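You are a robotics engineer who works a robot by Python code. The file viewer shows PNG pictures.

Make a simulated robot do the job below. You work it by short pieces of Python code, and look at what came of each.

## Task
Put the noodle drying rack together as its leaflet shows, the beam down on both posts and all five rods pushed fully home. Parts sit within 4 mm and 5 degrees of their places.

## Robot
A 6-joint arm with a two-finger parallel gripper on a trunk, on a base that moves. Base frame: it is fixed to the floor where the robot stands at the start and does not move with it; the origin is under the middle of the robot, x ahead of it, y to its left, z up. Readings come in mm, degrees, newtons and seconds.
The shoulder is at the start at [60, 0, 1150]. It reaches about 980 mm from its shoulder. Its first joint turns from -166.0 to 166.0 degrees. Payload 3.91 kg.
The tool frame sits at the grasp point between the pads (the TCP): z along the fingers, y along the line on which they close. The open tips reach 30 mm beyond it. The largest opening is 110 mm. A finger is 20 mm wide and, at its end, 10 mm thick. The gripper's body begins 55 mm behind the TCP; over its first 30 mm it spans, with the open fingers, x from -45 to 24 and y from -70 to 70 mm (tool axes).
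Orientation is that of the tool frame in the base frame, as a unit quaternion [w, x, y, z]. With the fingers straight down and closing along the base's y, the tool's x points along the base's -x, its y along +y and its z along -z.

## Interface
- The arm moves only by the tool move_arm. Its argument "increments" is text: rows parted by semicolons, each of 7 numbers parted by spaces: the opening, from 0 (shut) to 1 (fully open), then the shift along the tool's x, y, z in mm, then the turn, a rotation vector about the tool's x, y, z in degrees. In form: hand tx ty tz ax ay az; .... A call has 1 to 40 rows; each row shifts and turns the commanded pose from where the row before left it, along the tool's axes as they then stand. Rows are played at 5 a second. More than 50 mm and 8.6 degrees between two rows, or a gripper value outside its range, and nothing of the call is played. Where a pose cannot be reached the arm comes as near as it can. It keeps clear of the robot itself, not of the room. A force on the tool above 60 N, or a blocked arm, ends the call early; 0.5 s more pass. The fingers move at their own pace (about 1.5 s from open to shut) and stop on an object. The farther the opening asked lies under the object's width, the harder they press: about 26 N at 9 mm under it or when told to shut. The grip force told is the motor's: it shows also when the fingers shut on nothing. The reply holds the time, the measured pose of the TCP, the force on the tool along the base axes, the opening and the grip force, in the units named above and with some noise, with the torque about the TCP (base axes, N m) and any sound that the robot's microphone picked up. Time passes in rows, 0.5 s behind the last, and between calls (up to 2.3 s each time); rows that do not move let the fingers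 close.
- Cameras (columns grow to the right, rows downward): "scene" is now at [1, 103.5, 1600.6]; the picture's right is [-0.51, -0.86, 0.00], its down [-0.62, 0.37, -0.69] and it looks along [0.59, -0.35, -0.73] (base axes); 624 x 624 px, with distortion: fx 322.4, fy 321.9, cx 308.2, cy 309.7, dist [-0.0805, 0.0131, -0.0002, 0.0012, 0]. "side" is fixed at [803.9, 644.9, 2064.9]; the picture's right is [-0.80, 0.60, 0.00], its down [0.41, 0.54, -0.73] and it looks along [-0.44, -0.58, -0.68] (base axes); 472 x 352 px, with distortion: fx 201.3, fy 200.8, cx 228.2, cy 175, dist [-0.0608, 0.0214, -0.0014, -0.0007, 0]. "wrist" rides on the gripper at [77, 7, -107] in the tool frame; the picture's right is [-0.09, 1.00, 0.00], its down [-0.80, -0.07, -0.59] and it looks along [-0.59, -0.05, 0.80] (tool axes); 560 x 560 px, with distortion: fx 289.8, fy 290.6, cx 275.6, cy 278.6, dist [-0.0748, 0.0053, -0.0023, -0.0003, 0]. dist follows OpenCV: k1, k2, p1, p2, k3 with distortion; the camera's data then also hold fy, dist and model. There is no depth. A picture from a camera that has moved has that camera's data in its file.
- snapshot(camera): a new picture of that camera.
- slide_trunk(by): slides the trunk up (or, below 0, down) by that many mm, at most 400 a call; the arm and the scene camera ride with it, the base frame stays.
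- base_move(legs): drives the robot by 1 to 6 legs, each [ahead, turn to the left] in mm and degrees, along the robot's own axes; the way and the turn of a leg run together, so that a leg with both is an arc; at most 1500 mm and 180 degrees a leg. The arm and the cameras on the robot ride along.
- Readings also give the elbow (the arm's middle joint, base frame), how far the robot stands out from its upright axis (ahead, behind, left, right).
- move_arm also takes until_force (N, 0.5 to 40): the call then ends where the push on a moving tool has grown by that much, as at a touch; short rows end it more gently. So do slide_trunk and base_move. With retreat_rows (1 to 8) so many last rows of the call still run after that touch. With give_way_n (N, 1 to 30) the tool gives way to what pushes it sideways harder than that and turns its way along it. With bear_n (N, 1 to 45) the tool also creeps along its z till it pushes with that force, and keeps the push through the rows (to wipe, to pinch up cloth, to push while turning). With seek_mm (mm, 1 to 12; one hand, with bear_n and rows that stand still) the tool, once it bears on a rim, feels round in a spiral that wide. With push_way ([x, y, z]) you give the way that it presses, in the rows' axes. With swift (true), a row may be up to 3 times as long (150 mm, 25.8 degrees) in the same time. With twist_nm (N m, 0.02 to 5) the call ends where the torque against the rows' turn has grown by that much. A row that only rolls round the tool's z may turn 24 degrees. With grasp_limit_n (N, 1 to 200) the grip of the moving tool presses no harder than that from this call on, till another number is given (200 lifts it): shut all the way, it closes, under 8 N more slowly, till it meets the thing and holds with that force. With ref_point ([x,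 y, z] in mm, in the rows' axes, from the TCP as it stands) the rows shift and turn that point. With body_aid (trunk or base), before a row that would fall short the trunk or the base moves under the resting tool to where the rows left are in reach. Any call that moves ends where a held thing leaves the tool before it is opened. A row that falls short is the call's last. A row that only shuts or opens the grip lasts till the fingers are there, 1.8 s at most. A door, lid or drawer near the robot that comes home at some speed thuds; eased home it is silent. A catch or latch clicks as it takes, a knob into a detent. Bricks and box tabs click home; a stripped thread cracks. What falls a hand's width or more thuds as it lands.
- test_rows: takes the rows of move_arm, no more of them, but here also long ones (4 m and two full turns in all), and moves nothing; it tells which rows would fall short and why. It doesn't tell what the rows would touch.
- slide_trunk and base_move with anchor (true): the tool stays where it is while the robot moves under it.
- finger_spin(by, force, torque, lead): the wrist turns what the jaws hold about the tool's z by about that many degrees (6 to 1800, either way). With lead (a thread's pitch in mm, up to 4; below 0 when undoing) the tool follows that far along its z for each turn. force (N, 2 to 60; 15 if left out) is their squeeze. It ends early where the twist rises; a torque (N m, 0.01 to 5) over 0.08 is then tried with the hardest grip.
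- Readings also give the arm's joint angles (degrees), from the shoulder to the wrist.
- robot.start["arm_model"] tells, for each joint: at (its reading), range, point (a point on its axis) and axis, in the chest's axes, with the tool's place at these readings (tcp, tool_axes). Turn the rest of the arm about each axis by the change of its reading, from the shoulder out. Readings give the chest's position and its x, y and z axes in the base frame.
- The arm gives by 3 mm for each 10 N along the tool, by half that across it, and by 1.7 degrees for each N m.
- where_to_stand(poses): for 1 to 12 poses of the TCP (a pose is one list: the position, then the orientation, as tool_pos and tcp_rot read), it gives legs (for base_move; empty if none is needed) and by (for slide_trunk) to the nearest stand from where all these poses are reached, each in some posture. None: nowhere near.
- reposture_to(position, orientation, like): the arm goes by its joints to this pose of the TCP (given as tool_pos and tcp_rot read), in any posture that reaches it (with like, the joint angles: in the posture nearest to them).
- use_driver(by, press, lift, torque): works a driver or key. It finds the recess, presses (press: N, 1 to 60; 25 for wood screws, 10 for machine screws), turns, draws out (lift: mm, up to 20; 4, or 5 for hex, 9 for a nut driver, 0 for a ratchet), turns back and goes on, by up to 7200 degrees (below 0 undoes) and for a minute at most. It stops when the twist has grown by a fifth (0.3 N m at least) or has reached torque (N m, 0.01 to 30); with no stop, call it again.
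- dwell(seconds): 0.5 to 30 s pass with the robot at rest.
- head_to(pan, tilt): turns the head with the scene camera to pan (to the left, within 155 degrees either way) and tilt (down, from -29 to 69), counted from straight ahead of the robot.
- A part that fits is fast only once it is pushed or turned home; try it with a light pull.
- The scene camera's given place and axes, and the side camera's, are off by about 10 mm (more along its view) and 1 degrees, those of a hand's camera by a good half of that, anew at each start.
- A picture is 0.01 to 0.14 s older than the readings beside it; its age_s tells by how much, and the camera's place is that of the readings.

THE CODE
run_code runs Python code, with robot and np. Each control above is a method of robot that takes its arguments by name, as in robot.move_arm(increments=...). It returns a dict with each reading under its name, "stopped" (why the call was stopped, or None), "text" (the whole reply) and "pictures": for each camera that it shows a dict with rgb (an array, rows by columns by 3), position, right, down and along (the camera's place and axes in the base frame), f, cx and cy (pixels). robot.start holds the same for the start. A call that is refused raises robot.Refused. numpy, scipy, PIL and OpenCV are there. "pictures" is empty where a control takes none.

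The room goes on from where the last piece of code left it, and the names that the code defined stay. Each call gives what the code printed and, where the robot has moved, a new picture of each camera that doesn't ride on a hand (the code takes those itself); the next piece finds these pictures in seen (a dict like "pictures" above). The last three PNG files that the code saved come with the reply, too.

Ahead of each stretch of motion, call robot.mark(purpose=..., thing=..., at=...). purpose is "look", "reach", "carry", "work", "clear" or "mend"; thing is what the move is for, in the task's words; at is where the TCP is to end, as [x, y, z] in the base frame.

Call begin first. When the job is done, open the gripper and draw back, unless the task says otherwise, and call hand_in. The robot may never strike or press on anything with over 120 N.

Request:
begin()

```text
The code runs in /workdir/runs/start0.
time: 0.0
tool_pos: [302.1, -303.3, 1123.6]
tcp_rot: [0.0, 0.0, 1.0, 0.0]
ft_force: [0.5, 0.4, 0.6]
torque: [0.01, 0.05, 0.01]
finger_gap: 109.9
grip_force: 0.0
joint angles: [51.4, 6.8, 0.0, 124.1, 0.0, 49.1, -51.4]
elbow: [113.1, -68.7, 1543.6]
trunk travel left (down, up): [-575.0, 35.0]
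robot x, y, heading: [-1.9, 1.4, 0.1]
stands out: [361.0, 260.0, 263.0, 374.0]
chest position: [-0.0, -0.3, 1150.4]
chest axes: [[1.0, 0.0001, 0.0], [-0.0001, 1.0, 0.0], [0.0, 0.0, 1.0]]
head pan, tilt: [-31.0, 46.6]
at 0 s; pictures: scene, side
```

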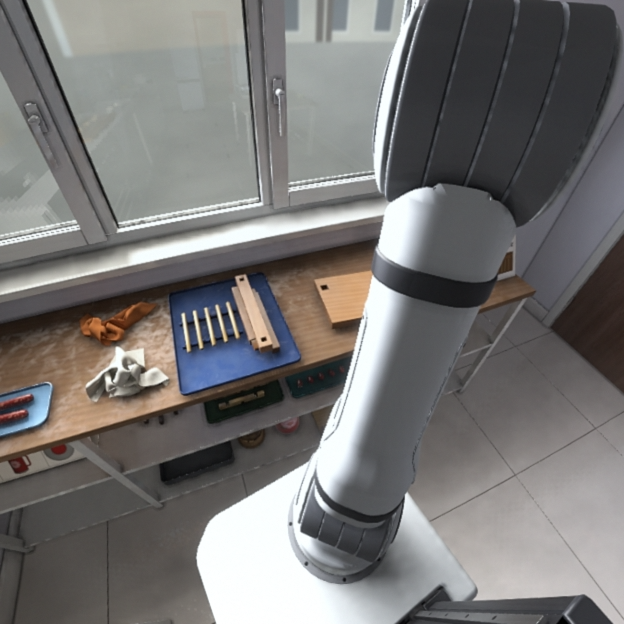

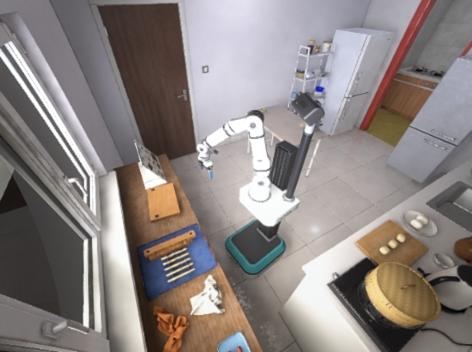

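```python
import numpy as np, cv2, os
from PIL import Image
s=robot.start
for k,v in s.items():
    if k!='pictures': print(k, v)
for c,p in s['pictures'].items():
    print(c,{k:v for k,v in p.items() if k!='rgb'})
def save(img,name,scale=1,crop=None):
    if crop is not None:
        x0,y0,x1,y1=crop; img=img[y0:y1,x0:x1]
    img=cv2.resize(img,None,fx=scale,fy=scale,interpolation=cv2.INTER_CUBIC)
    Image.fromarray(img).save(name)
w=robot.snapshot(camera='wrist')
print(w.keys())
print({k:v for k,v in w['pictures']['wrist'].items() if k!='rgb'})
save(w['pictures']['wrist']['rgb'],'w0.png',2)
save(s['pictures']['scene']['rgb'],'s0.png',5,(150,240,400,420))
save(s['pictures']['side']['rgb'],'d0.png',6,(110,120,250,320))
print(os.getcwd())
```

```text
stopped None
text time: 0.0
tool_pos: [302.1, -303.3, 1123.6]
tcp_rot: [0.0, 0.0, 1.0, 0.0]
ft_force: [0.5, 0.4, 0.6]
torque: [0.01, 0.05, 0.01]
finger_gap: 109.9
grip_force: 0.0
joint angles: [51.4, 6.8, 0.0, 124.1, 0.0, 49.1, -51.4]
elbow: [113.1, -68.7, 1543.6]
trunk travel left (down, up): [-575.0, 35.0]
robot x, y, heading: [-1.9, 1.4, 0.1]
stands out: [361.0, 260.0, 263.0, 374.0]
chest position: [-0.0, -0.3, 1150.4]
chest axes: [[1.0, 0.0001, 0.0], [-0.0001, 1.0, 0.0], [0.0, 0.0, 1.0]]
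head pan, tilt: [-31.0, 46.6]
time 0.0
tool_pos [302.1, -303.3, 1123.6]
tcp_rot [0.0, 0.0, 1.0, 0.0]
ft_force [0.5, 0.4, 0.6]
torque [0.01, 0.05, 0.01]
finger_gap 109.9
grip_force 0.0
joint angles [51.4, 6.8, 0.0, 124.1, 0.0, 49.1, -51.4]
elbow [113.1, -68.7, 1543.6]
trunk travel left (down, up) [-575.0, 35.0]
robot x, y, heading [-1.9, 1.4, 0.1]
stands out [361.0, 260.0, 263.0, 374.0]
chest position [-0.0, -0.3, 1150.4]
chest axes [[1.0, 0.0001, 0.0], [-0.0001, 1.0, 0.0], [0.0, 0.0, 1.0]]
head pan, tilt [-31.0, 46.6]
arm_model {'at': [51.43, 6.83, 0.0, 124.1, 0.0, 49.07, -51.43], 'range': [[-164.0, 164.0], [-84.0, 118.0], [0.0, 0.0], [2.0, 147.0], [-164.0, 164.0], [-115.0, 115.0], [-172.0, 172.0]], 'point': [[60.0, 0.0, -159.8], [60.0, 0.0, 0.2], [68.9, -11.2, 119.3], [113.0, -66.5, 392.8], [184.2, -155.8, 343.8], [302.8, -304.4, 179.0], [302.8, -304.4, 109.0]], 'axis': [[0.0, 0.0, -1.0], [0.7818, 0.6235, 0.0], [0.0, 0.0, 0.0], [0.7818, 0.6235, 0.0], [0.4711, -0.5906, -0.6552], [0.7818, 0.6236, 0.0], [-0.0001, 0.0, -1.0]], 'slides': [False, False, False, False, False, False, False], 'tcp': [302.7, -304.4, -26.0], 'tool_axes': [[-1.0, 0.0, 0.0001], [0.0, 1.0, 0.0], [-0.0001, 0.0, -1.0]]}
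scene {'position': array([1.0000e+00, 1.0350e+02, 1.6006e+03]), 'right': array([-0.5145, -0.8575,  0.    ]), 'down': array([-0.6233,  0.3739, -0.6868]), 'along': array([ 0.5889, -0.3534, -0.7268]), 'f': 322.4, 'cx': 308.2, 'cy': 309.7, 'fy': 321.9, 'dist': array([-0.0805,  0.0131, -0.0002,  0.0012,  0.    ]), 'model': 'radial', 'age_s': 0.014}
wrist {'position': array([ 225.3, -297.4, 1230. ]), 'right': array([ 0.0871,  0.9962, -0.0016]), 'down': array([ 0.8016, -0.0691,  0.594 ]), 'along': array([ 0.5916, -0.053 , -0.8045]), 'f': 289.8, 'cx': 275.6, 'cy': 278.6, 'fy': 290.6, 'dist': array([-0.0748,  0.0053, -0.0023, -0.0003,  0.    ]), 'model': 'radial', 'age_s': 0.045}
side {'position': array([ 803.9,  644.9, 2064.9]), 'right': array([-0.7985,  0.602 ,  0.    ]), 'down': array([ 0.4108,  0.5448, -0.731 ]), 'along': array([-0.4401, -0.5837, -0.6823]), 'f': 201.3, 'cx': 228.2, 'cy': 175.0, 'fy': 200.8, 'dist': array([-0.0608,  0.0214, -0.0014, -0.0007,  0.    ]), 'model': 'radial', 'age_s': 0.032}
dict_keys(['stopped', 'text', 'taken', 'pictures'])
{'position': array([ 225.3, -297.4, 1230. ]), 'right': array([ 0.0871,  0.9962, -0.0016]), 'down': array([ 0.8016, -0.0691,  0.594 ]), 'along': array([ 0.5916, -0.053 , -0.8045]), 'f': 289.8, 'cx': 275.6, 'cy': 278.6, 'fy': 290.6, 'dist': array([-0.0748,  0.0053, -0.0023, -0.0003,  0.    ]), 'model': 'radial', 'age_s': 0.045}
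/workdir/runs/start0
at 0 s; pictures: w0.png, s0.png, d0.png
```

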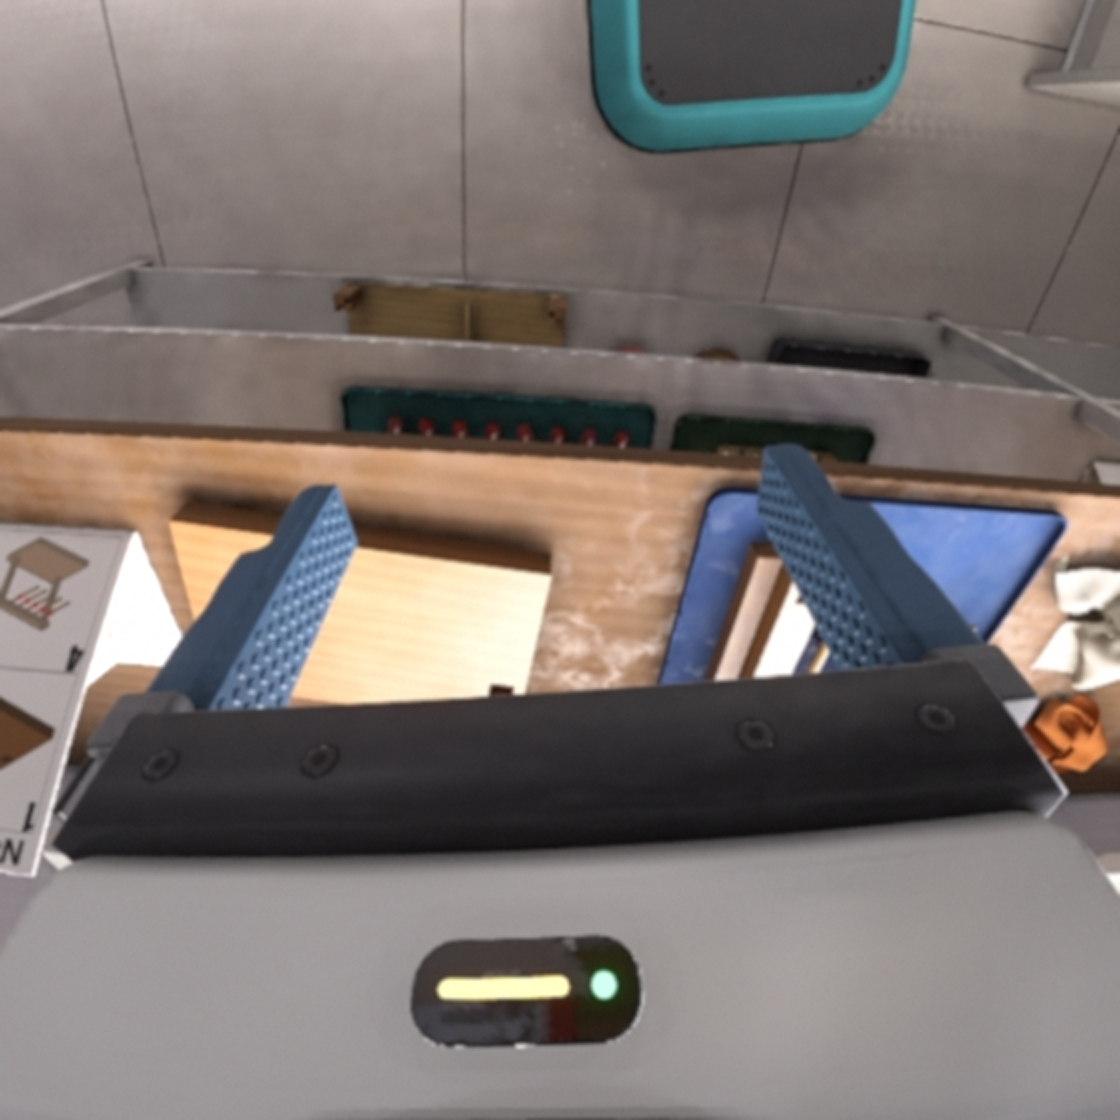

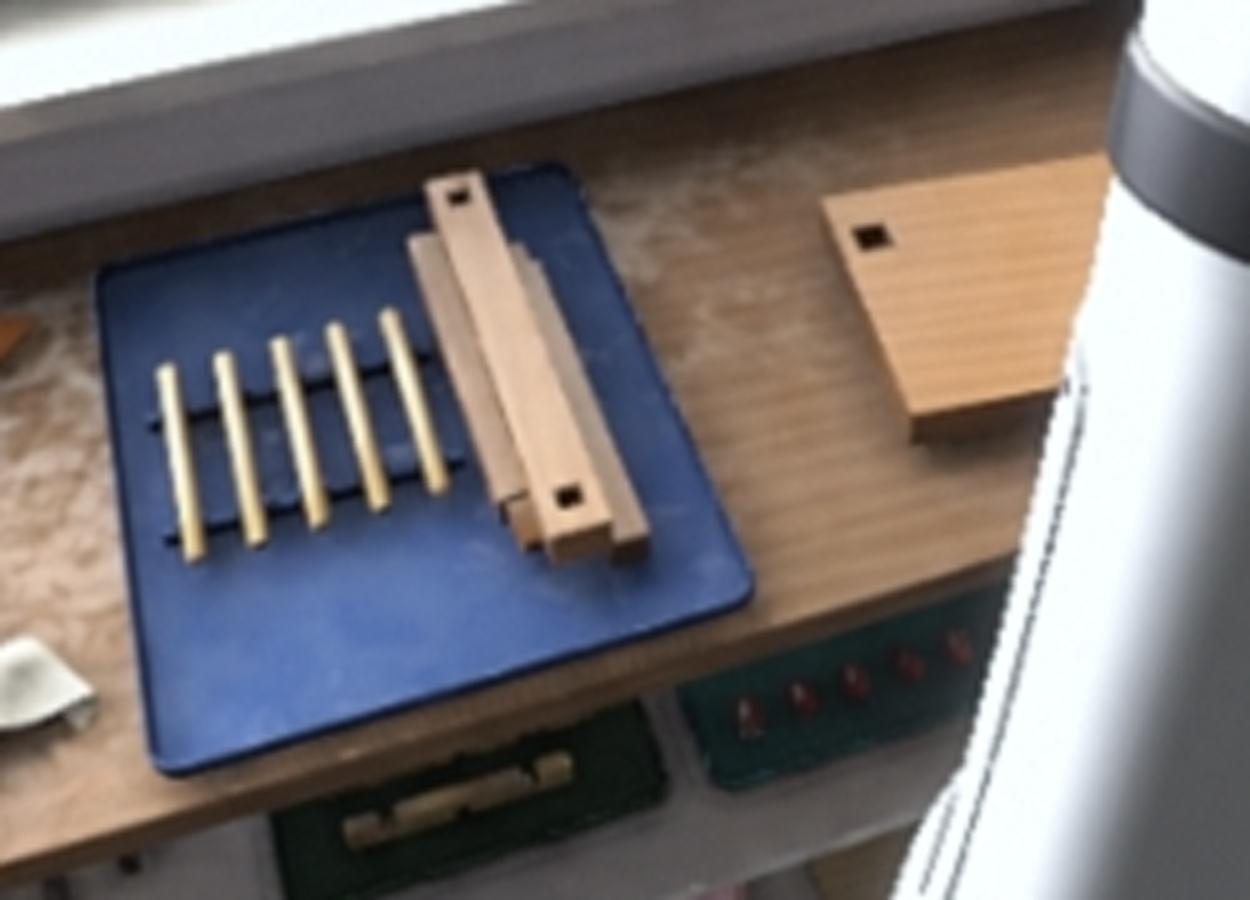

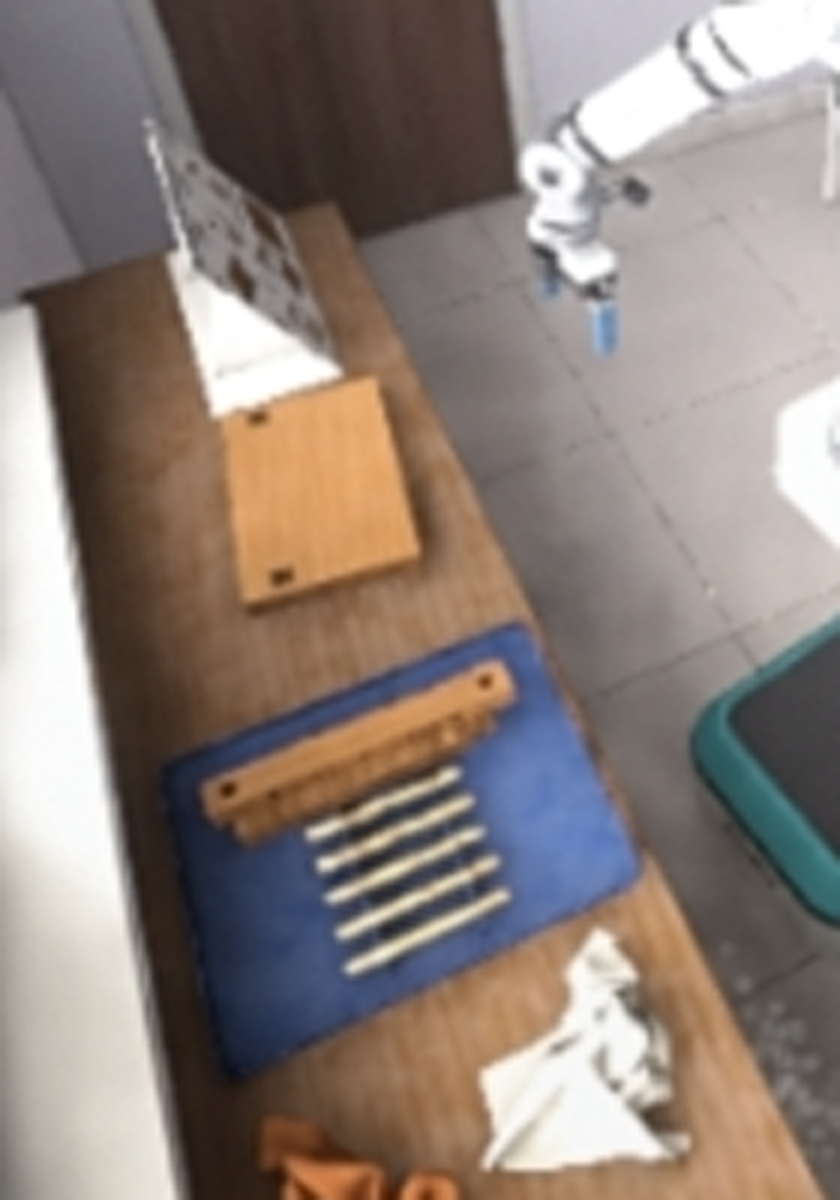

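```python
from scipy.spatial.transform import Rotation as Rot
from scipy.optimize import least_squares
np.set_printoptions(precision=2,suppress=True,linewidth=150)
def Kof(p): return np.array([[p['f'],0,p['cx']],[0,p.get('fy',p['f']),p['cy']],[0,0,1.]])
def Rc(p): return np.array([p['right'],p['down'],p['along']]).T
def ray(p,uv):
    n=cv2.undistortPointsIter(np.array([[uv]],float),Kof(p),np.array(p['dist'],float),None,None,(cv2.TERM_CRITERIA_COUNT|cv2.TERM_CRITERIA_EPS,100,1e-9))[0,0]
    d=Rc(p)@np.array([n[0],n[1],1.]); return np.array(p['position'],float),d/np.linalg.norm(d)
def onz(p,uv,z):
    o,d=ray(p,uv); return o+d*(z-o[2])/d[2]
def onplane(p,uv,P0,n):
    o,d=ray(p,uv); return o+d*((np.array(P0)-o)@n)/(d@n)
def proj(p,X):
    X=np.atleast_2d(np.array(X,float)); c=(X-p['position'])@Rc(p)
    x=c[:,0]/c[:,2]; y=c[:,1]/c[:,2]; k1,k2,p1,p2,k3=p['dist']; r2=x*x+y*y
    f=1+k1*r2+k2*r2*r2+k3*r2**3
    xd=x*f+2*p1*x*y+p2*(r2+2*x*x); yd=y*f+p1*(r2+2*y*y)+2*p2*x*y
    return np.stack([p['f']*xd+p['cx'],p.get('fy',p['f'])*yd+p['cy']],1)
def tri(*obs):
    A=np.zeros((3,3));b=np.zeros(3);rs=[]
    for p,uv in obs:
        o,d=ray(p,uv);M=np.eye(3)-np.outer(d,d);A+=M;b+=M@o;rs.append((o,M))
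    X=np.linalg.solve(A,b); return X,[round(float(np.linalg.norm(M@(X-o))),1) for o,M in rs]
def unc(uv,scale,crop=(0,0)): return ((uv[0]+.5)/scale-.5+crop[0],(uv[1]+.5)/scale-.5+crop[1])
S0=s['pictures']['scene'];D0=s['pictures']['side'];W0=w['pictures']['wrist']
sc=lambda *uv:(S0,unc(uv,5,(150,240))); sd=lambda *uv:(D0,unc(uv,6,(110,120))); wr=lambda *uv:(W0,unc(uv,2))
print('base hole L',tri(sc(872,237),sd(282,576)),tri(sc(872,237),sd(282,576),wr(501,692)))
print('base near L corner',tri(sc(912,415),sd(420,556)),tri(sc(912,415),wr(551,573)))
print('base far L corner',tri(sc(822,200),sd(246,604)))
print('base near R corner',tri(wr(171,520),sd(376,377)))
print('beam hole near',tri(sc(568,495),sd(486,682)))
print('beam hole far',tri(sc(457,196),sd(228,791)))
print('tray nearR',tri(sc(752,598),sd(528,624),wr(712,492)))
print('tray nearL',tri(sc(160,772),sd(645,880),wr(1063,514)))
print('tray farL',tri(sc(97,272),sd(230,1080)))
print('rod1 near',tri(sc(195,555),sd(508,895)),'far',tri(sc(166,370),sd(346,970)))
print('rod5 near',tri(sc(440,488),sd(461,773)),'far',tri(sc(390,313),sd(307,833)))
print('leaflet bottom left',tri(wr(137,531),sd(343,373)),'top left',tri(wr(35,875),sd(186,265)))
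save(S0['rgb'],'s0.png',6,(460,200,560,330))
save(D0['rgb'],'d0.png',12,(125,130,185,200))
```

```text
base hole L (array([ 700.06, -382.74,  821.41]), [1.5, 1.5]) (array([ 701.93, -389.22,  816.65]), [5.2, 2.2, 5.2])
base near L corner (array([ 545.92, -312.29,  818.4 ]), [0.7, 0.7]) (array([ 566.92, -328.62,  789.51]), [0.4, 0.4])
base far L corner (array([ 752.67, -372.38,  820.09]), [0.1, 0.1])
base near R corner (array([ 451.58, -637.09,  827.96]), [4.8, 4.8])
beam hole near (array([574.5 , -84.77, 851.54]), [1.5, 1.5])
beam hole far (array([ 860.3 , -133.8 ,  849.62]), [1.3, 1.3])
tray nearR (array([ 488.84, -168.63,  786.56]), [7.8, 11.0, 11.2])
tray nearL (array([551.98, 181.43, 783.41]), [11.2, 7.9, 8.7])
tray farL (array([970.45, 112.2 , 803.8 ]), [4.0, 4.0])
rod1 near (array([673.37, 122.8 , 817.54]), [3.1, 3.1]) far (array([838.07,  93.07, 814.89]), [1.1, 1.1])
rod5 near (array([646.69, -25.62, 815.54]), [3.6, 3.6]) far (array([810.89, -58.53, 815.37]), [0.2, 0.2])
leaflet bottom left (array([ 478.66, -705.16,  796.82]), [3.6, 3.6]) top left (array([ 628.26, -736.88, 1052.34]), [4.0, 4.0])
at 0 s; pictures: s0.png, d0.png
```

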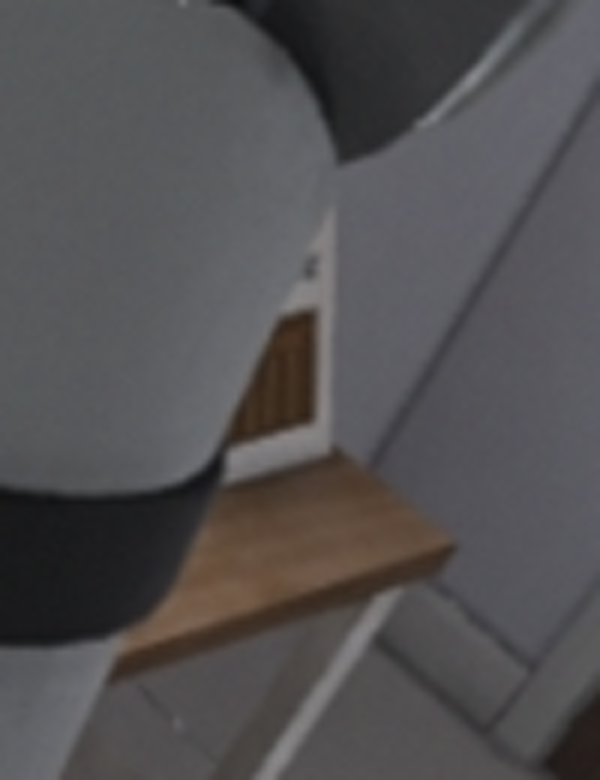

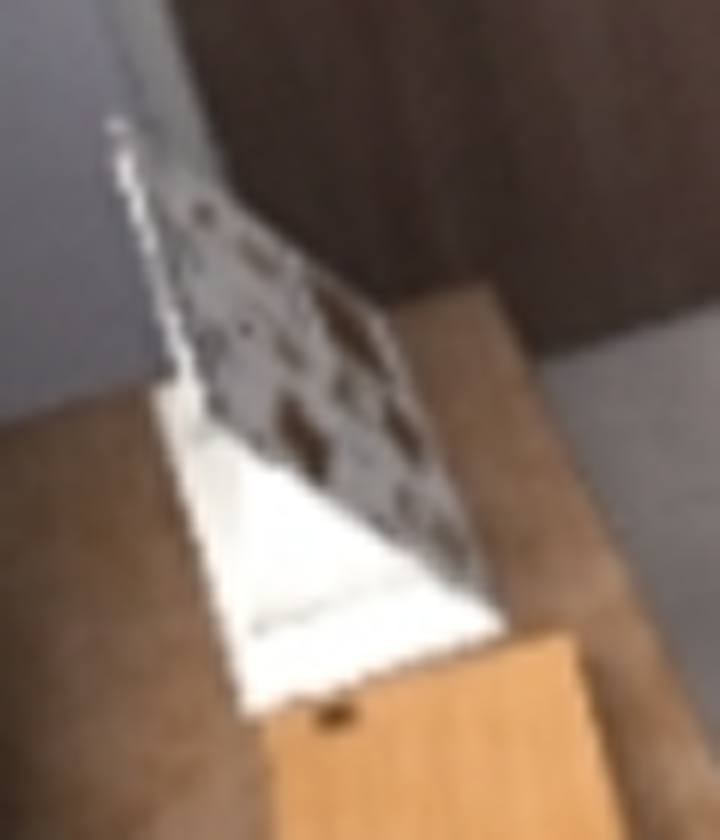

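```python
np.set_printoptions(precision=1,suppress=True,linewidth=150)
for uv in [(0,432),(560,456),(1090,495)]: print('table top edge',onz(W0,unc(uv,2),790))
for uv in [(70,440),(200,405),(340,355),(535,291)]: print('table edge scene',onz(S0,uv,790))
for z in (0,100,200):
    print('base front',z,[onz(W0,unc(uv,2),z) for uv in [(650,152),(840,137),(592,60),(915,20)]])
print('leg feet',onz(W0,unc((147,262),2),0),onz(W0,unc((937,318),2),0), onz(S0,(160,507),0),onz(S0,(461,392),0))
print('base corner',tri((W0,unc((890,110),2)),(D0,(253,275))))
print('leaflet BR',onz(S0,unc((335,452),6,(460,200)),790),onz(D0,unc((385,315),12,(125,130)),790))
print(type(s['tcp_rot']),s['tcp_rot'])
import inspect
print([m for m in dir(robot) if not m.startswith('_')])
th=np.radians(-10);u=np.array([np.cos(th),np.sin(th),0]);v=np.array([-np.sin(th),np.cos(th),0])
def q2R(q): return Rot.from_quat([q[1],q[2],q[3],q[0]]).as_matrix()
def R2q(R):
    q=Rot.from_matrix(R).as_quat(); return [float(q[3]),float(q[0]),float(q[1]),float(q[2])]
def Rzx(z,x):
    z=np.array(z,float);z/=np.linalg.norm(z);x=np.array(x,float);x=x-z*(x@z);x/=np.linalg.norm(x);return np.array([x,np.cross(z,x),z]).T
up=np.array([0,0,1.])
Rd=Rzx(-up,-u)
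poses=[list(p)+R2q(Rd) for p in [(755,108,815),(717,-109,840),(670,-525,1060),(645,-668,1100)]]
print(robot.where_to_stand(poses=[[float(x) for x in p] for p in poses]))
```

```text
table top edge [ 373.6 -794.3  790. ]
table top edge [ 444.4 -310.3  790. ]
table top edge [521.3 181.3 790. ]
table edge scene [576.  484.9 790. ]
table edge scene [501.9 148.8 790. ]
table edge scene [ 444.  -275.8  790. ]
table edge scene [  297.5 -1081.7   790. ]
base front 0 [array([ 252.4, -125.5,    0. ]), array([248.3, 215.9,   0. ]), array([ 109.9, -221.4,    0. ]), array([ 80.3, 321. ,   0. ])]
base front 100 [array([ 250.2, -139.5,  100. ]), array([246.5, 174.2, 100. ]), array([ 119.3, -227.6,  100. ]), array([ 92.1, 270.7, 100. ])]
base front 200 [array([ 248. , -153.4,  200. ]), array([244.6, 132.5, 200. ]), array([ 128.7, -233.8,  200. ]), array([103.9, 220.4, 200. ])]
leg feet [  331.5 -1122.      0. ] [581.  480.5   0. ] [598.4 517.3   0. ] [  313.1 -1081.2     0. ]
base corner (array([207.9, 224. , 162.2]), [4.4, 4.4])
leaflet BR [  396.3 -1098.4   790. ] [  400.4 -1129.2   790. ]
<class 'list'> [0.0, 0.0, 1.0, 0.0]
['Refused', 'start']
{'stopped': None, 'text': 'legs: [[0.0, -56.3], [270.4, 0.0], [0.0, 56.3]]\nby: 0.0', 'legs': [[0.0, -56.3], [270.4, 0.0], [0.0, 56.3]], 'by': 0.0, 'pictures': {}}
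at 0 s; pictures: scene, side
```

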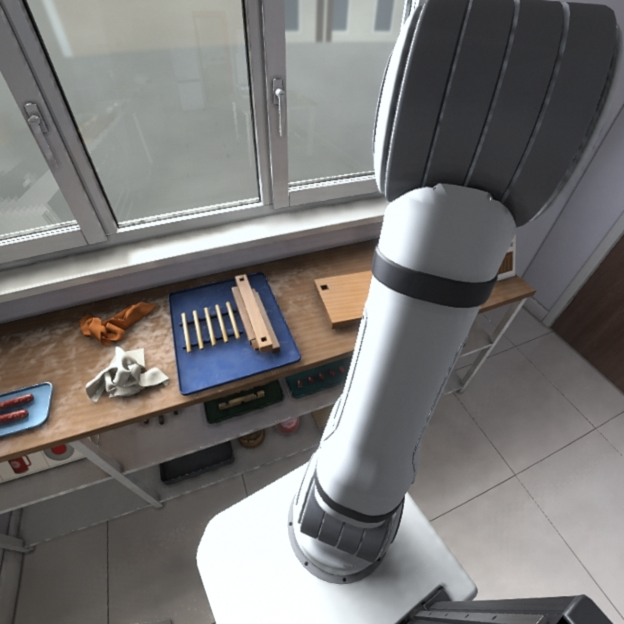

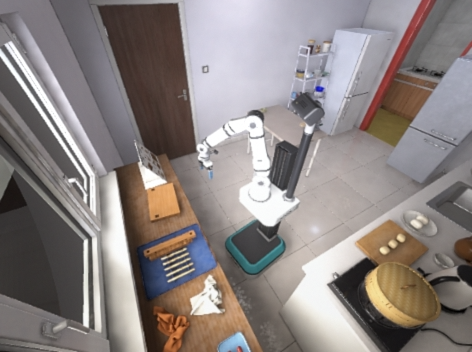

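```python
print('counter corner',onz(D0,(305,265),900),onz(D0,(283,312),900))
robot.mark(purpose='reach',thing='noodle drying rack parts',at=[330,-530,1124])
r=robot.base_move(legs=[[0,-64.5],[197,0],[0,54.5]])
print(r['text'])
```

```text
counter corner [159.  531.3 900. ] [438.8 615.  900. ]
time: 7.5
tool_pos: [312.3, -547.7, 1122.2]
tcp_rot: [-0.001, 0.107, 0.994, 0.0]
ft_force: [-0.1, 0.0, -0.3]
torque: [-0.04, 0.0, 0.01]
finger_gap: 109.9
grip_force: 0.0
joint angles: [51.3, 6.8, 0.0, 124.2, -0.2, 49.0, -51.3]
elbow: [178.3, -275.0, 1541.4]
trunk travel left (down, up): [-575.0, 35.0]
robot x, y, heading: [79.6, -185.4, -12.7]
stands out: [362.0, 260.0, 263.0, 375.0]
chest position: [81.2, -186.8, 1149.9]
chest axes: [[0.9771, -0.2129, -0.0002], [0.2129, 0.9771, 0.0006], [0.0001, -0.0006, 1.0]]
head pan, tilt: [-31.0, 46.6]
at 8 s; pictures: scene, side
```

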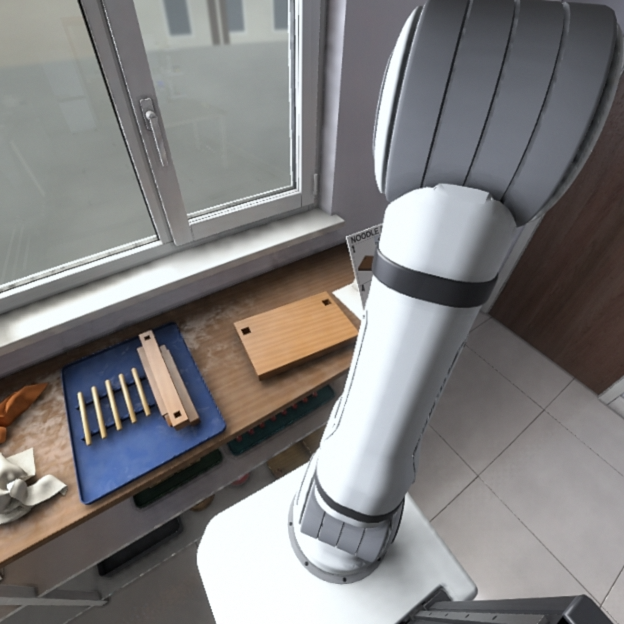

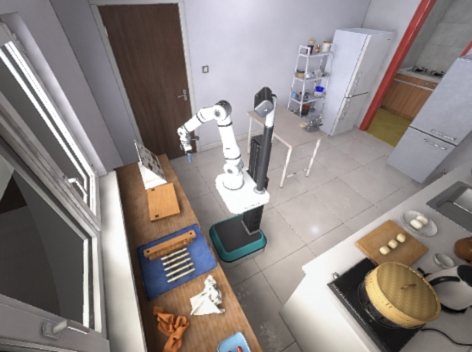

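```python
last=r
LOG=[]
def snap(cam,n=1):
    ps=[robot.snapshot(camera=cam)['pictures'][cam] for i in range(n)]
    p=dict(ps[-1]); p['rgb']=np.clip(np.mean([q['rgb'].astype(float) for q in ps],0)+.5,0,255).astype(np.uint8)
    for k in ('position','right','down','along'): p[k]=np.mean([q[k] for q in ps],0)
    p['tool']=(np.array(last['tool_pos']),q2R(last['tcp_rot']))
    return p
def meas(): return np.array(last['tool_pos'],float),q2R(last['tcp_rot'])
cmd=[*meas(),1.0]
def rows_from(poses,start=None):
    p,R=(cmd[0],cmd[1]) if start is None else start
    out=[]
    for (p2,R2,g) in poses:
        t=R.T@(p2-p); a=np.degrees(Rot.from_matrix(R.T@R2).as_rotvec())
        out.append('%.4f %.3f %.3f %.3f %.4f %.4f %.4f'%(g,*t,*a)); p,R=p2,R2
    return '; '.join(out)
def path(wps,start=None,vmax=42,amax=7.5,blend=40,ease=True,nmin=1):
    # wps: list of (p,R,g); rounded corners, eased timing
    p,R,g=cmd if start is None else start
    P=[np.array(p,float)];Rs=[R];G=[g]
    for (p2,R2,g2) in wps:
        p2=np.array(p2,float)
        rv=Rot.from_matrix(R.T@R2).as_rotvec()
        L=max(np.linalg.norm(p2-p)/vmax,np.degrees(np.linalg.norm(rv))/amax,0.05)
        n=max(1,int(round(L*40)))
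        for i in range(1,n+1):
            f=i/n;P.append(p+(p2-p)*f);Rs.append(R@Rot.from_rotvec(rv*f).as_matrix());G.append(g+(g2-g)*f)
        p,R,g=p2,R2,g2
    P=np.array(P);Q=Rot.from_matrix(np.array(Rs)).as_quat();G=np.array(G)
    for i in range(1,len(Q)):
        if Q[i]@Q[i-1]<0:Q[i]*=-1
    N=len(P);h=int(blend/vmax*40)
    if len(wps)>1 and h>0:
        P2=P.copy();Q2=Q.copy()
        for i in range(N):
            k=min(h,i,N-1-i);P2[i]=P[i-k:i+k+1].mean(0);Q2[i]=Q[i-k:i+k+1].mean(0)
        P,Q=P2,Q2
    T=(N-1)/40
    n=max(nmin,int(np.ceil(T+(2 if ease and T>1 else 0))))
    wv=np.ones(n)
    if ease and n>=4: wv[0]=wv[-1]=.35;wv[1]=wv[-2]=.75
    elif ease and n==3: wv[0]=wv[-1]=.6
    ss=np.cumsum(wv)/wv.sum()*(N-1)
    out=[]
    for x in ss:
        i=min(int(x),N-2);f=x-i
        out.append((P[i]*(1-f)+P[i+1]*f,Rot.from_quat(Q[i]*(1-f)+Q[i+1]*f).as_matrix(),float(np.clip(G[i]*(1-f)+G[i+1]*f,0,1))))
    return out
def brief(r):
    print('t',r['time'],'pos',r['tool_pos'],'F',r['ft_force'],'T',r['torque'],'gap',r['finger_gap'],'grip',r['grip_force'],'J',r['joint angles'],'stop',r['stopped'])
    known=('time','tool_pos','tcp_rot','ft_force','torque','finger_gap','grip_force','joint angles','elbow','trunk travel','robot x','stands out','chest','head pan')
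    for l in r['text'].split('\n'):
        if not l.startswith(known): print('   >',l)
def play(poses,**kw):
    global last,cmd
    for i in range(0,len(poses),40):
        ch=poses[i:i+40]
        r=robot.move_arm(increments=rows_from(ch),**kw); last=r; LOG.append(r)
        brief(r)
        if r['stopped'] or any(k in kw for k in ('bear_n','give_way_n')):
            cmd=[*meas(),ch[-1][2]]
            if r['stopped']: break
        else:
            cmd=list(ch[-1]); m=meas()
            print('   err',m[0]-cmd[0],np.degrees(Rot.from_matrix(m[1]@cmd[1].T).as_rotvec()))
    return r
def test(poses,start=None):
    p,R=(cmd[0],cmd[1]) if start is None else start
    if len(poses)>40: poses=poses[len(poses)%2^1::2] if False else poses[::-2][::-1]
    print(robot.test_rows(increments=rows_from(poses))['text'])
def hold(n,g=None): return [(cmd[0],cmd[1],cmd[2] if g is None else g)]*n
S1=snap('scene',6);W1=snap('wrist',4)
save(S1['rgb'],'s1.png',4,(50,270,380,510));save(W1['rgb'],'w1.png',2)
L=np.array([515,-920,925.]);n=-u*np.cos(np.radians(30))+up*.5
C=L+370*n+v*30
zt=u*np.cos(np.radians(38))-up*np.sin(np.radians(38))
Rl=Rzx(zt,-up); pl=C-Rl@np.array([77,7,-107.])
print(pl)
pp=path([(pl,Rl,1.0)]);print(len(pp));test(pp)
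```

```text
[ 333.2 -864.6 1104.8]
10
every row is in reach
at 8 s; pictures: scene, side, s1.png, w1.png
```

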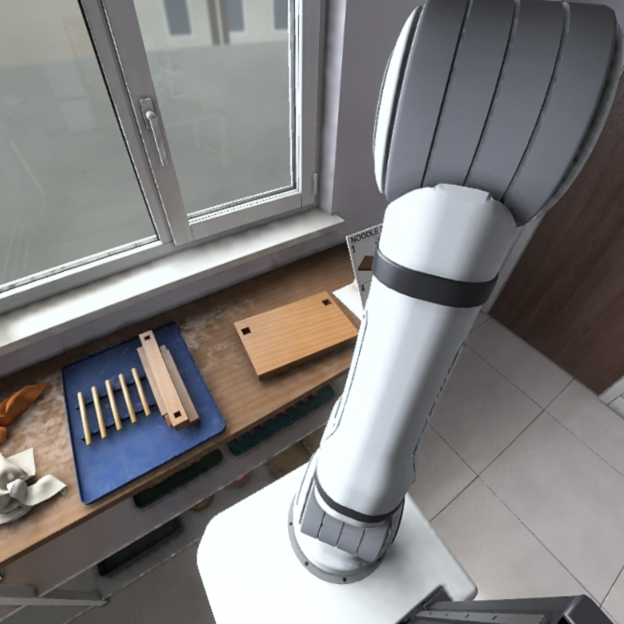

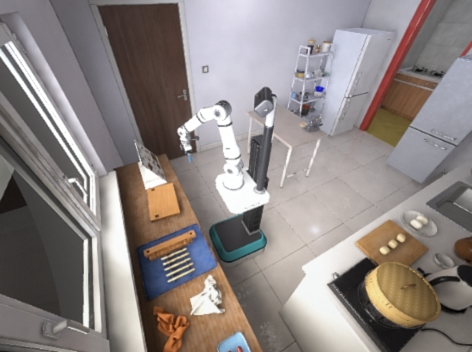

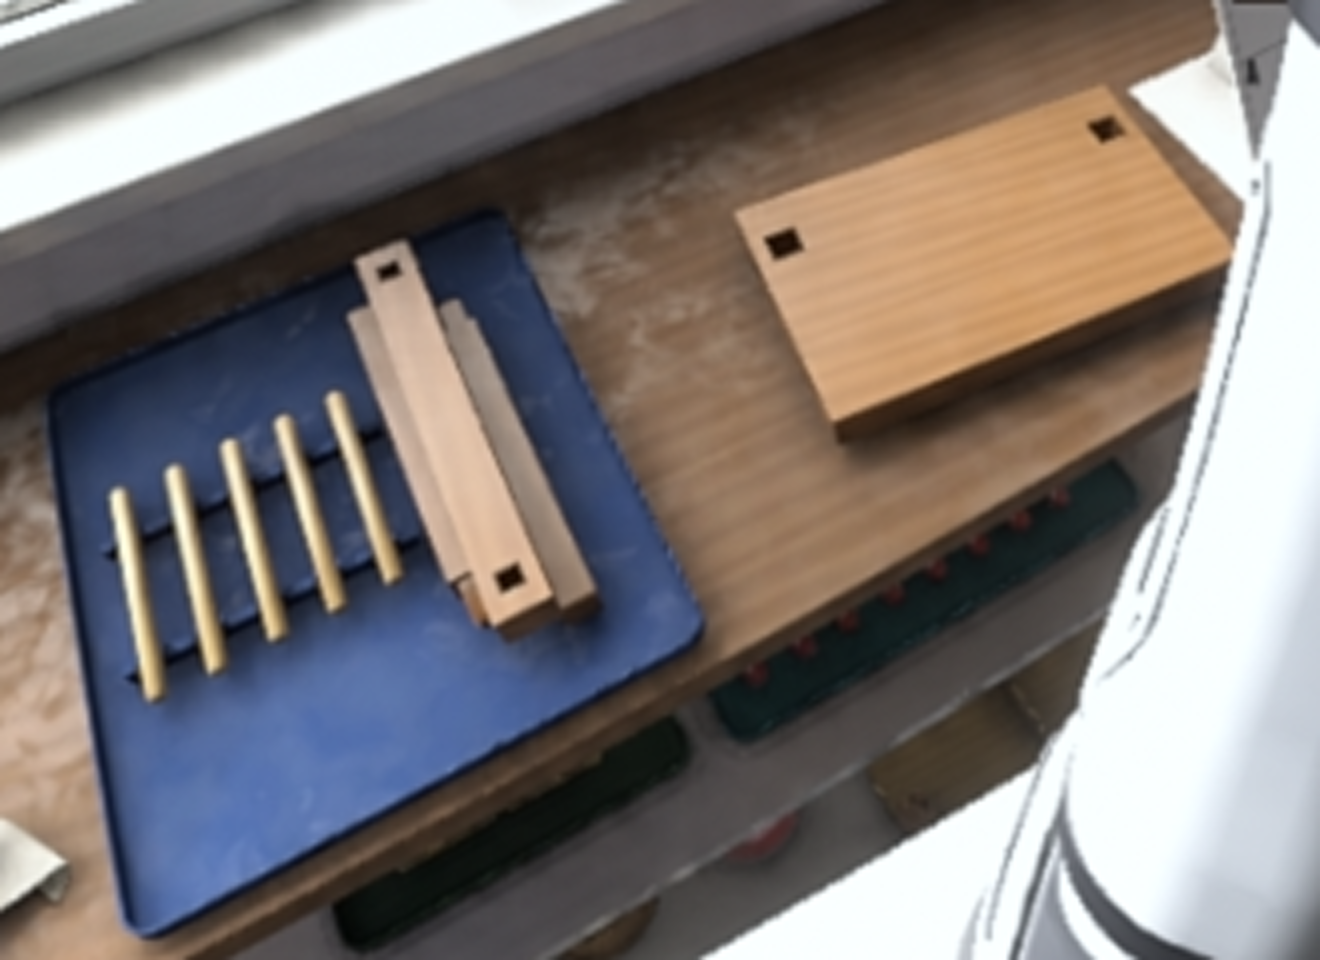

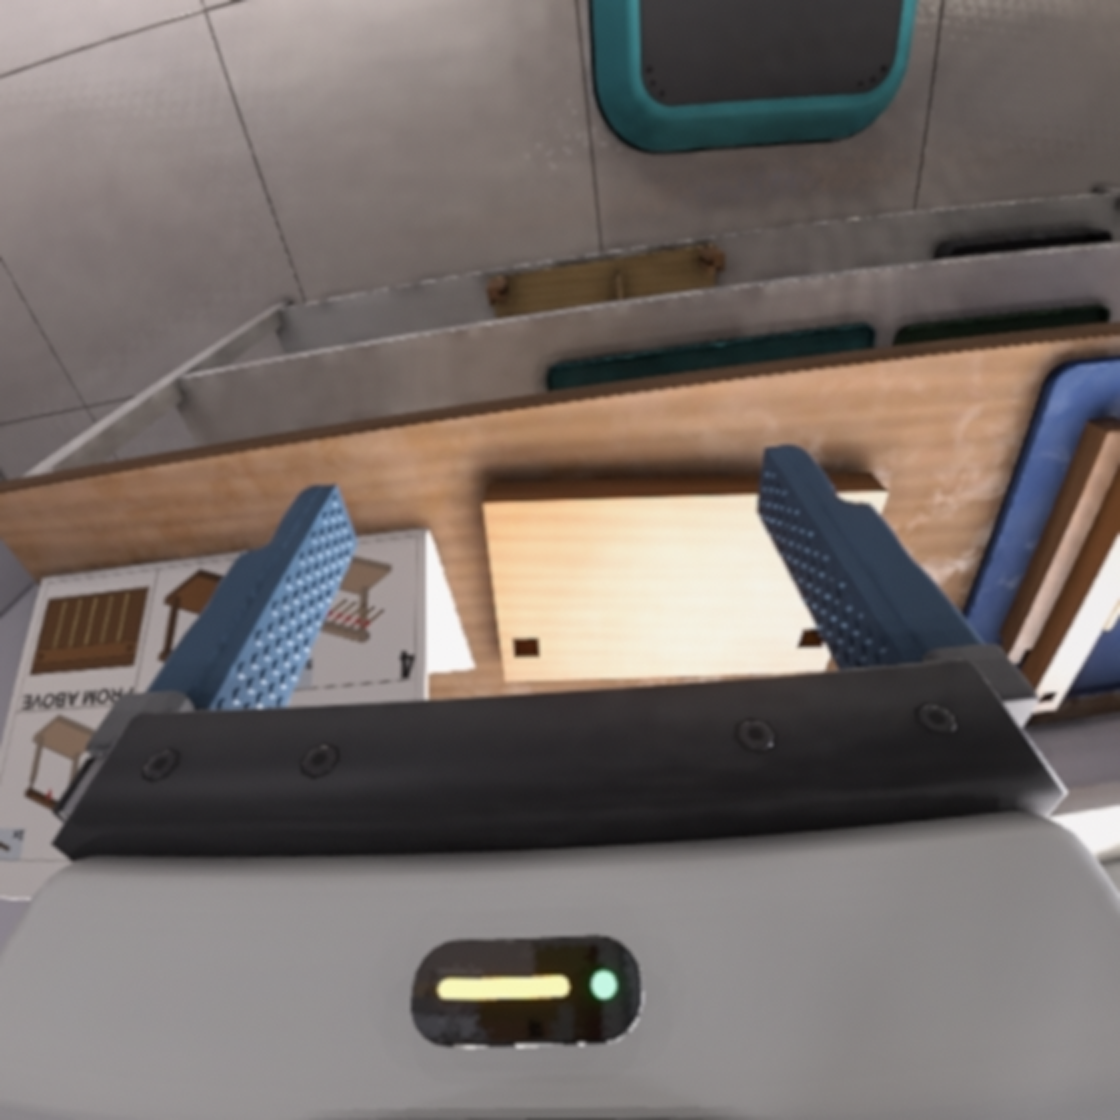

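```python
def wcam(p,R):
    p0,R0=W1['tool']; c=dict(W1)
    c['position']=p+R@(R0.T@(W1['position']-p0))
    for k in ('right','down','along'): c[k]=R@R0.T@W1[k]
    return c
BL=onz(W1,unc((427,530),2),792);BR=onz(W1,unc((42,577),2),792);print(BL,BR)
e=(u*.5+up*.866)*300
cor=np.array([BL,BR,BR+e,BL+e]);L=cor.mean(0);print(L)
C=L+340*n+v*40
zt=u*np.cos(np.radians(42))-up*np.sin(np.radians(42))
Rl=Rzx(zt,-up); pl=C-Rl@np.array([77,7,-107.])
print(pl,proj(wcam(pl,Rl),cor))
pp=path([(pl,Rl,1.0)]);test(pp)
robot.mark(purpose='look',thing='leaflet',at=[float(x) for x in pl])
play(pp)
W2=snap('wrist',8)
save(np.ascontiguousarray(W2['rgb'][:330][::-1,::-1]),'w2.png',3)
```

```text
[ 482.9 -720.4  792. ] [  415.9 -1129.7   792. ]
[ 523.3 -938.1  921.9]
[ 368.1 -877.2 1077.5] [[448.8 -34.7]
 [ 30.7  24. ]
 [110.2 287.3]
 [422.5 264.9]]
every row is in reach
t 10.3 pos [369.3, -877.2, 1080.3] F [0.6, 0.6, 0.9] T [0.0, 0.02, 0.0] gap 109.9 grip 0.1 J [70.7, 48.7, 0.0, 74.1, 57.9, 57.0, -106.7] stop None
   > joints allow a turn about the tool's z of: [280.0, -60.0]
   err [1.2 0.  2.8] [-0.2  0.   0.2]
at 10 s; pictures: scene, side, w2.png
```

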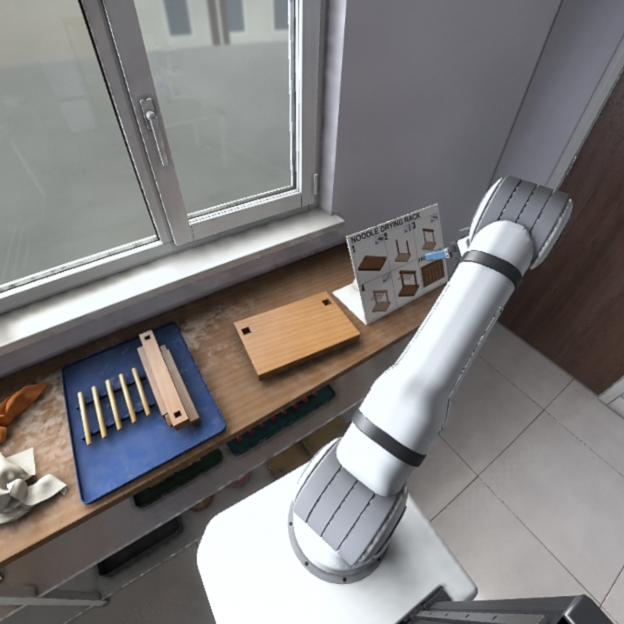

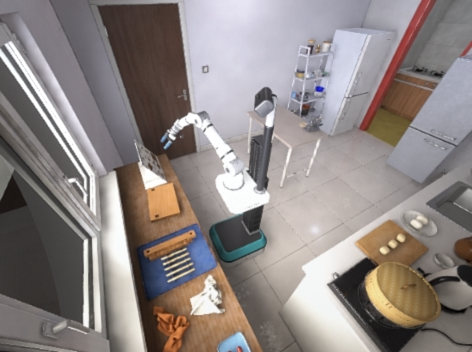

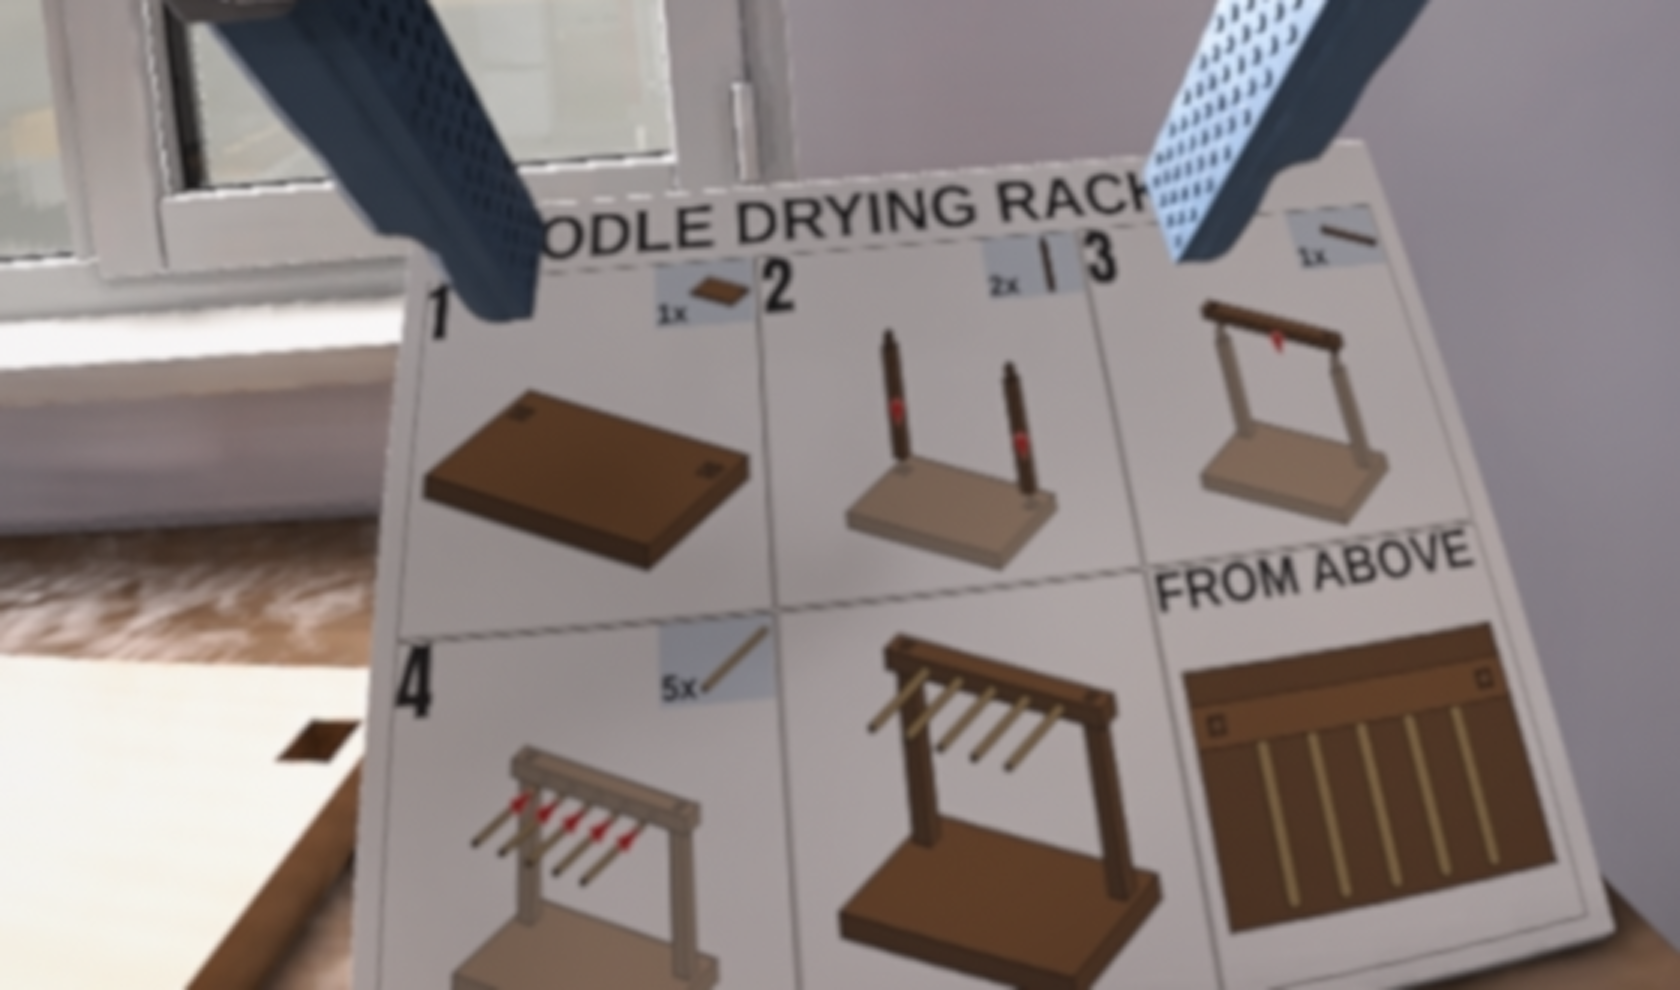

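```python
W2=snap('wrist',16)
im=np.ascontiguousarray(W2['rgb'][:330][::-1,::-1]).astype(float)
im=np.clip((im/255)**.7*290,0,255).astype(np.uint8)
im=cv2.addWeighted(im,2.0,cv2.GaussianBlur(im,(0,0),1.3),-1.0,0)
save(im,'a.png',7,(260,65,490,200))
save(im,'b.png',6,(270,190,530,330))
D1=snap('side',16);S2=snap('scene',12)
save(D1['rgb'],'c.png',14,(130,220,220,305))
```

```text
at 10 s; pictures: a.png, b.png, c.png
```

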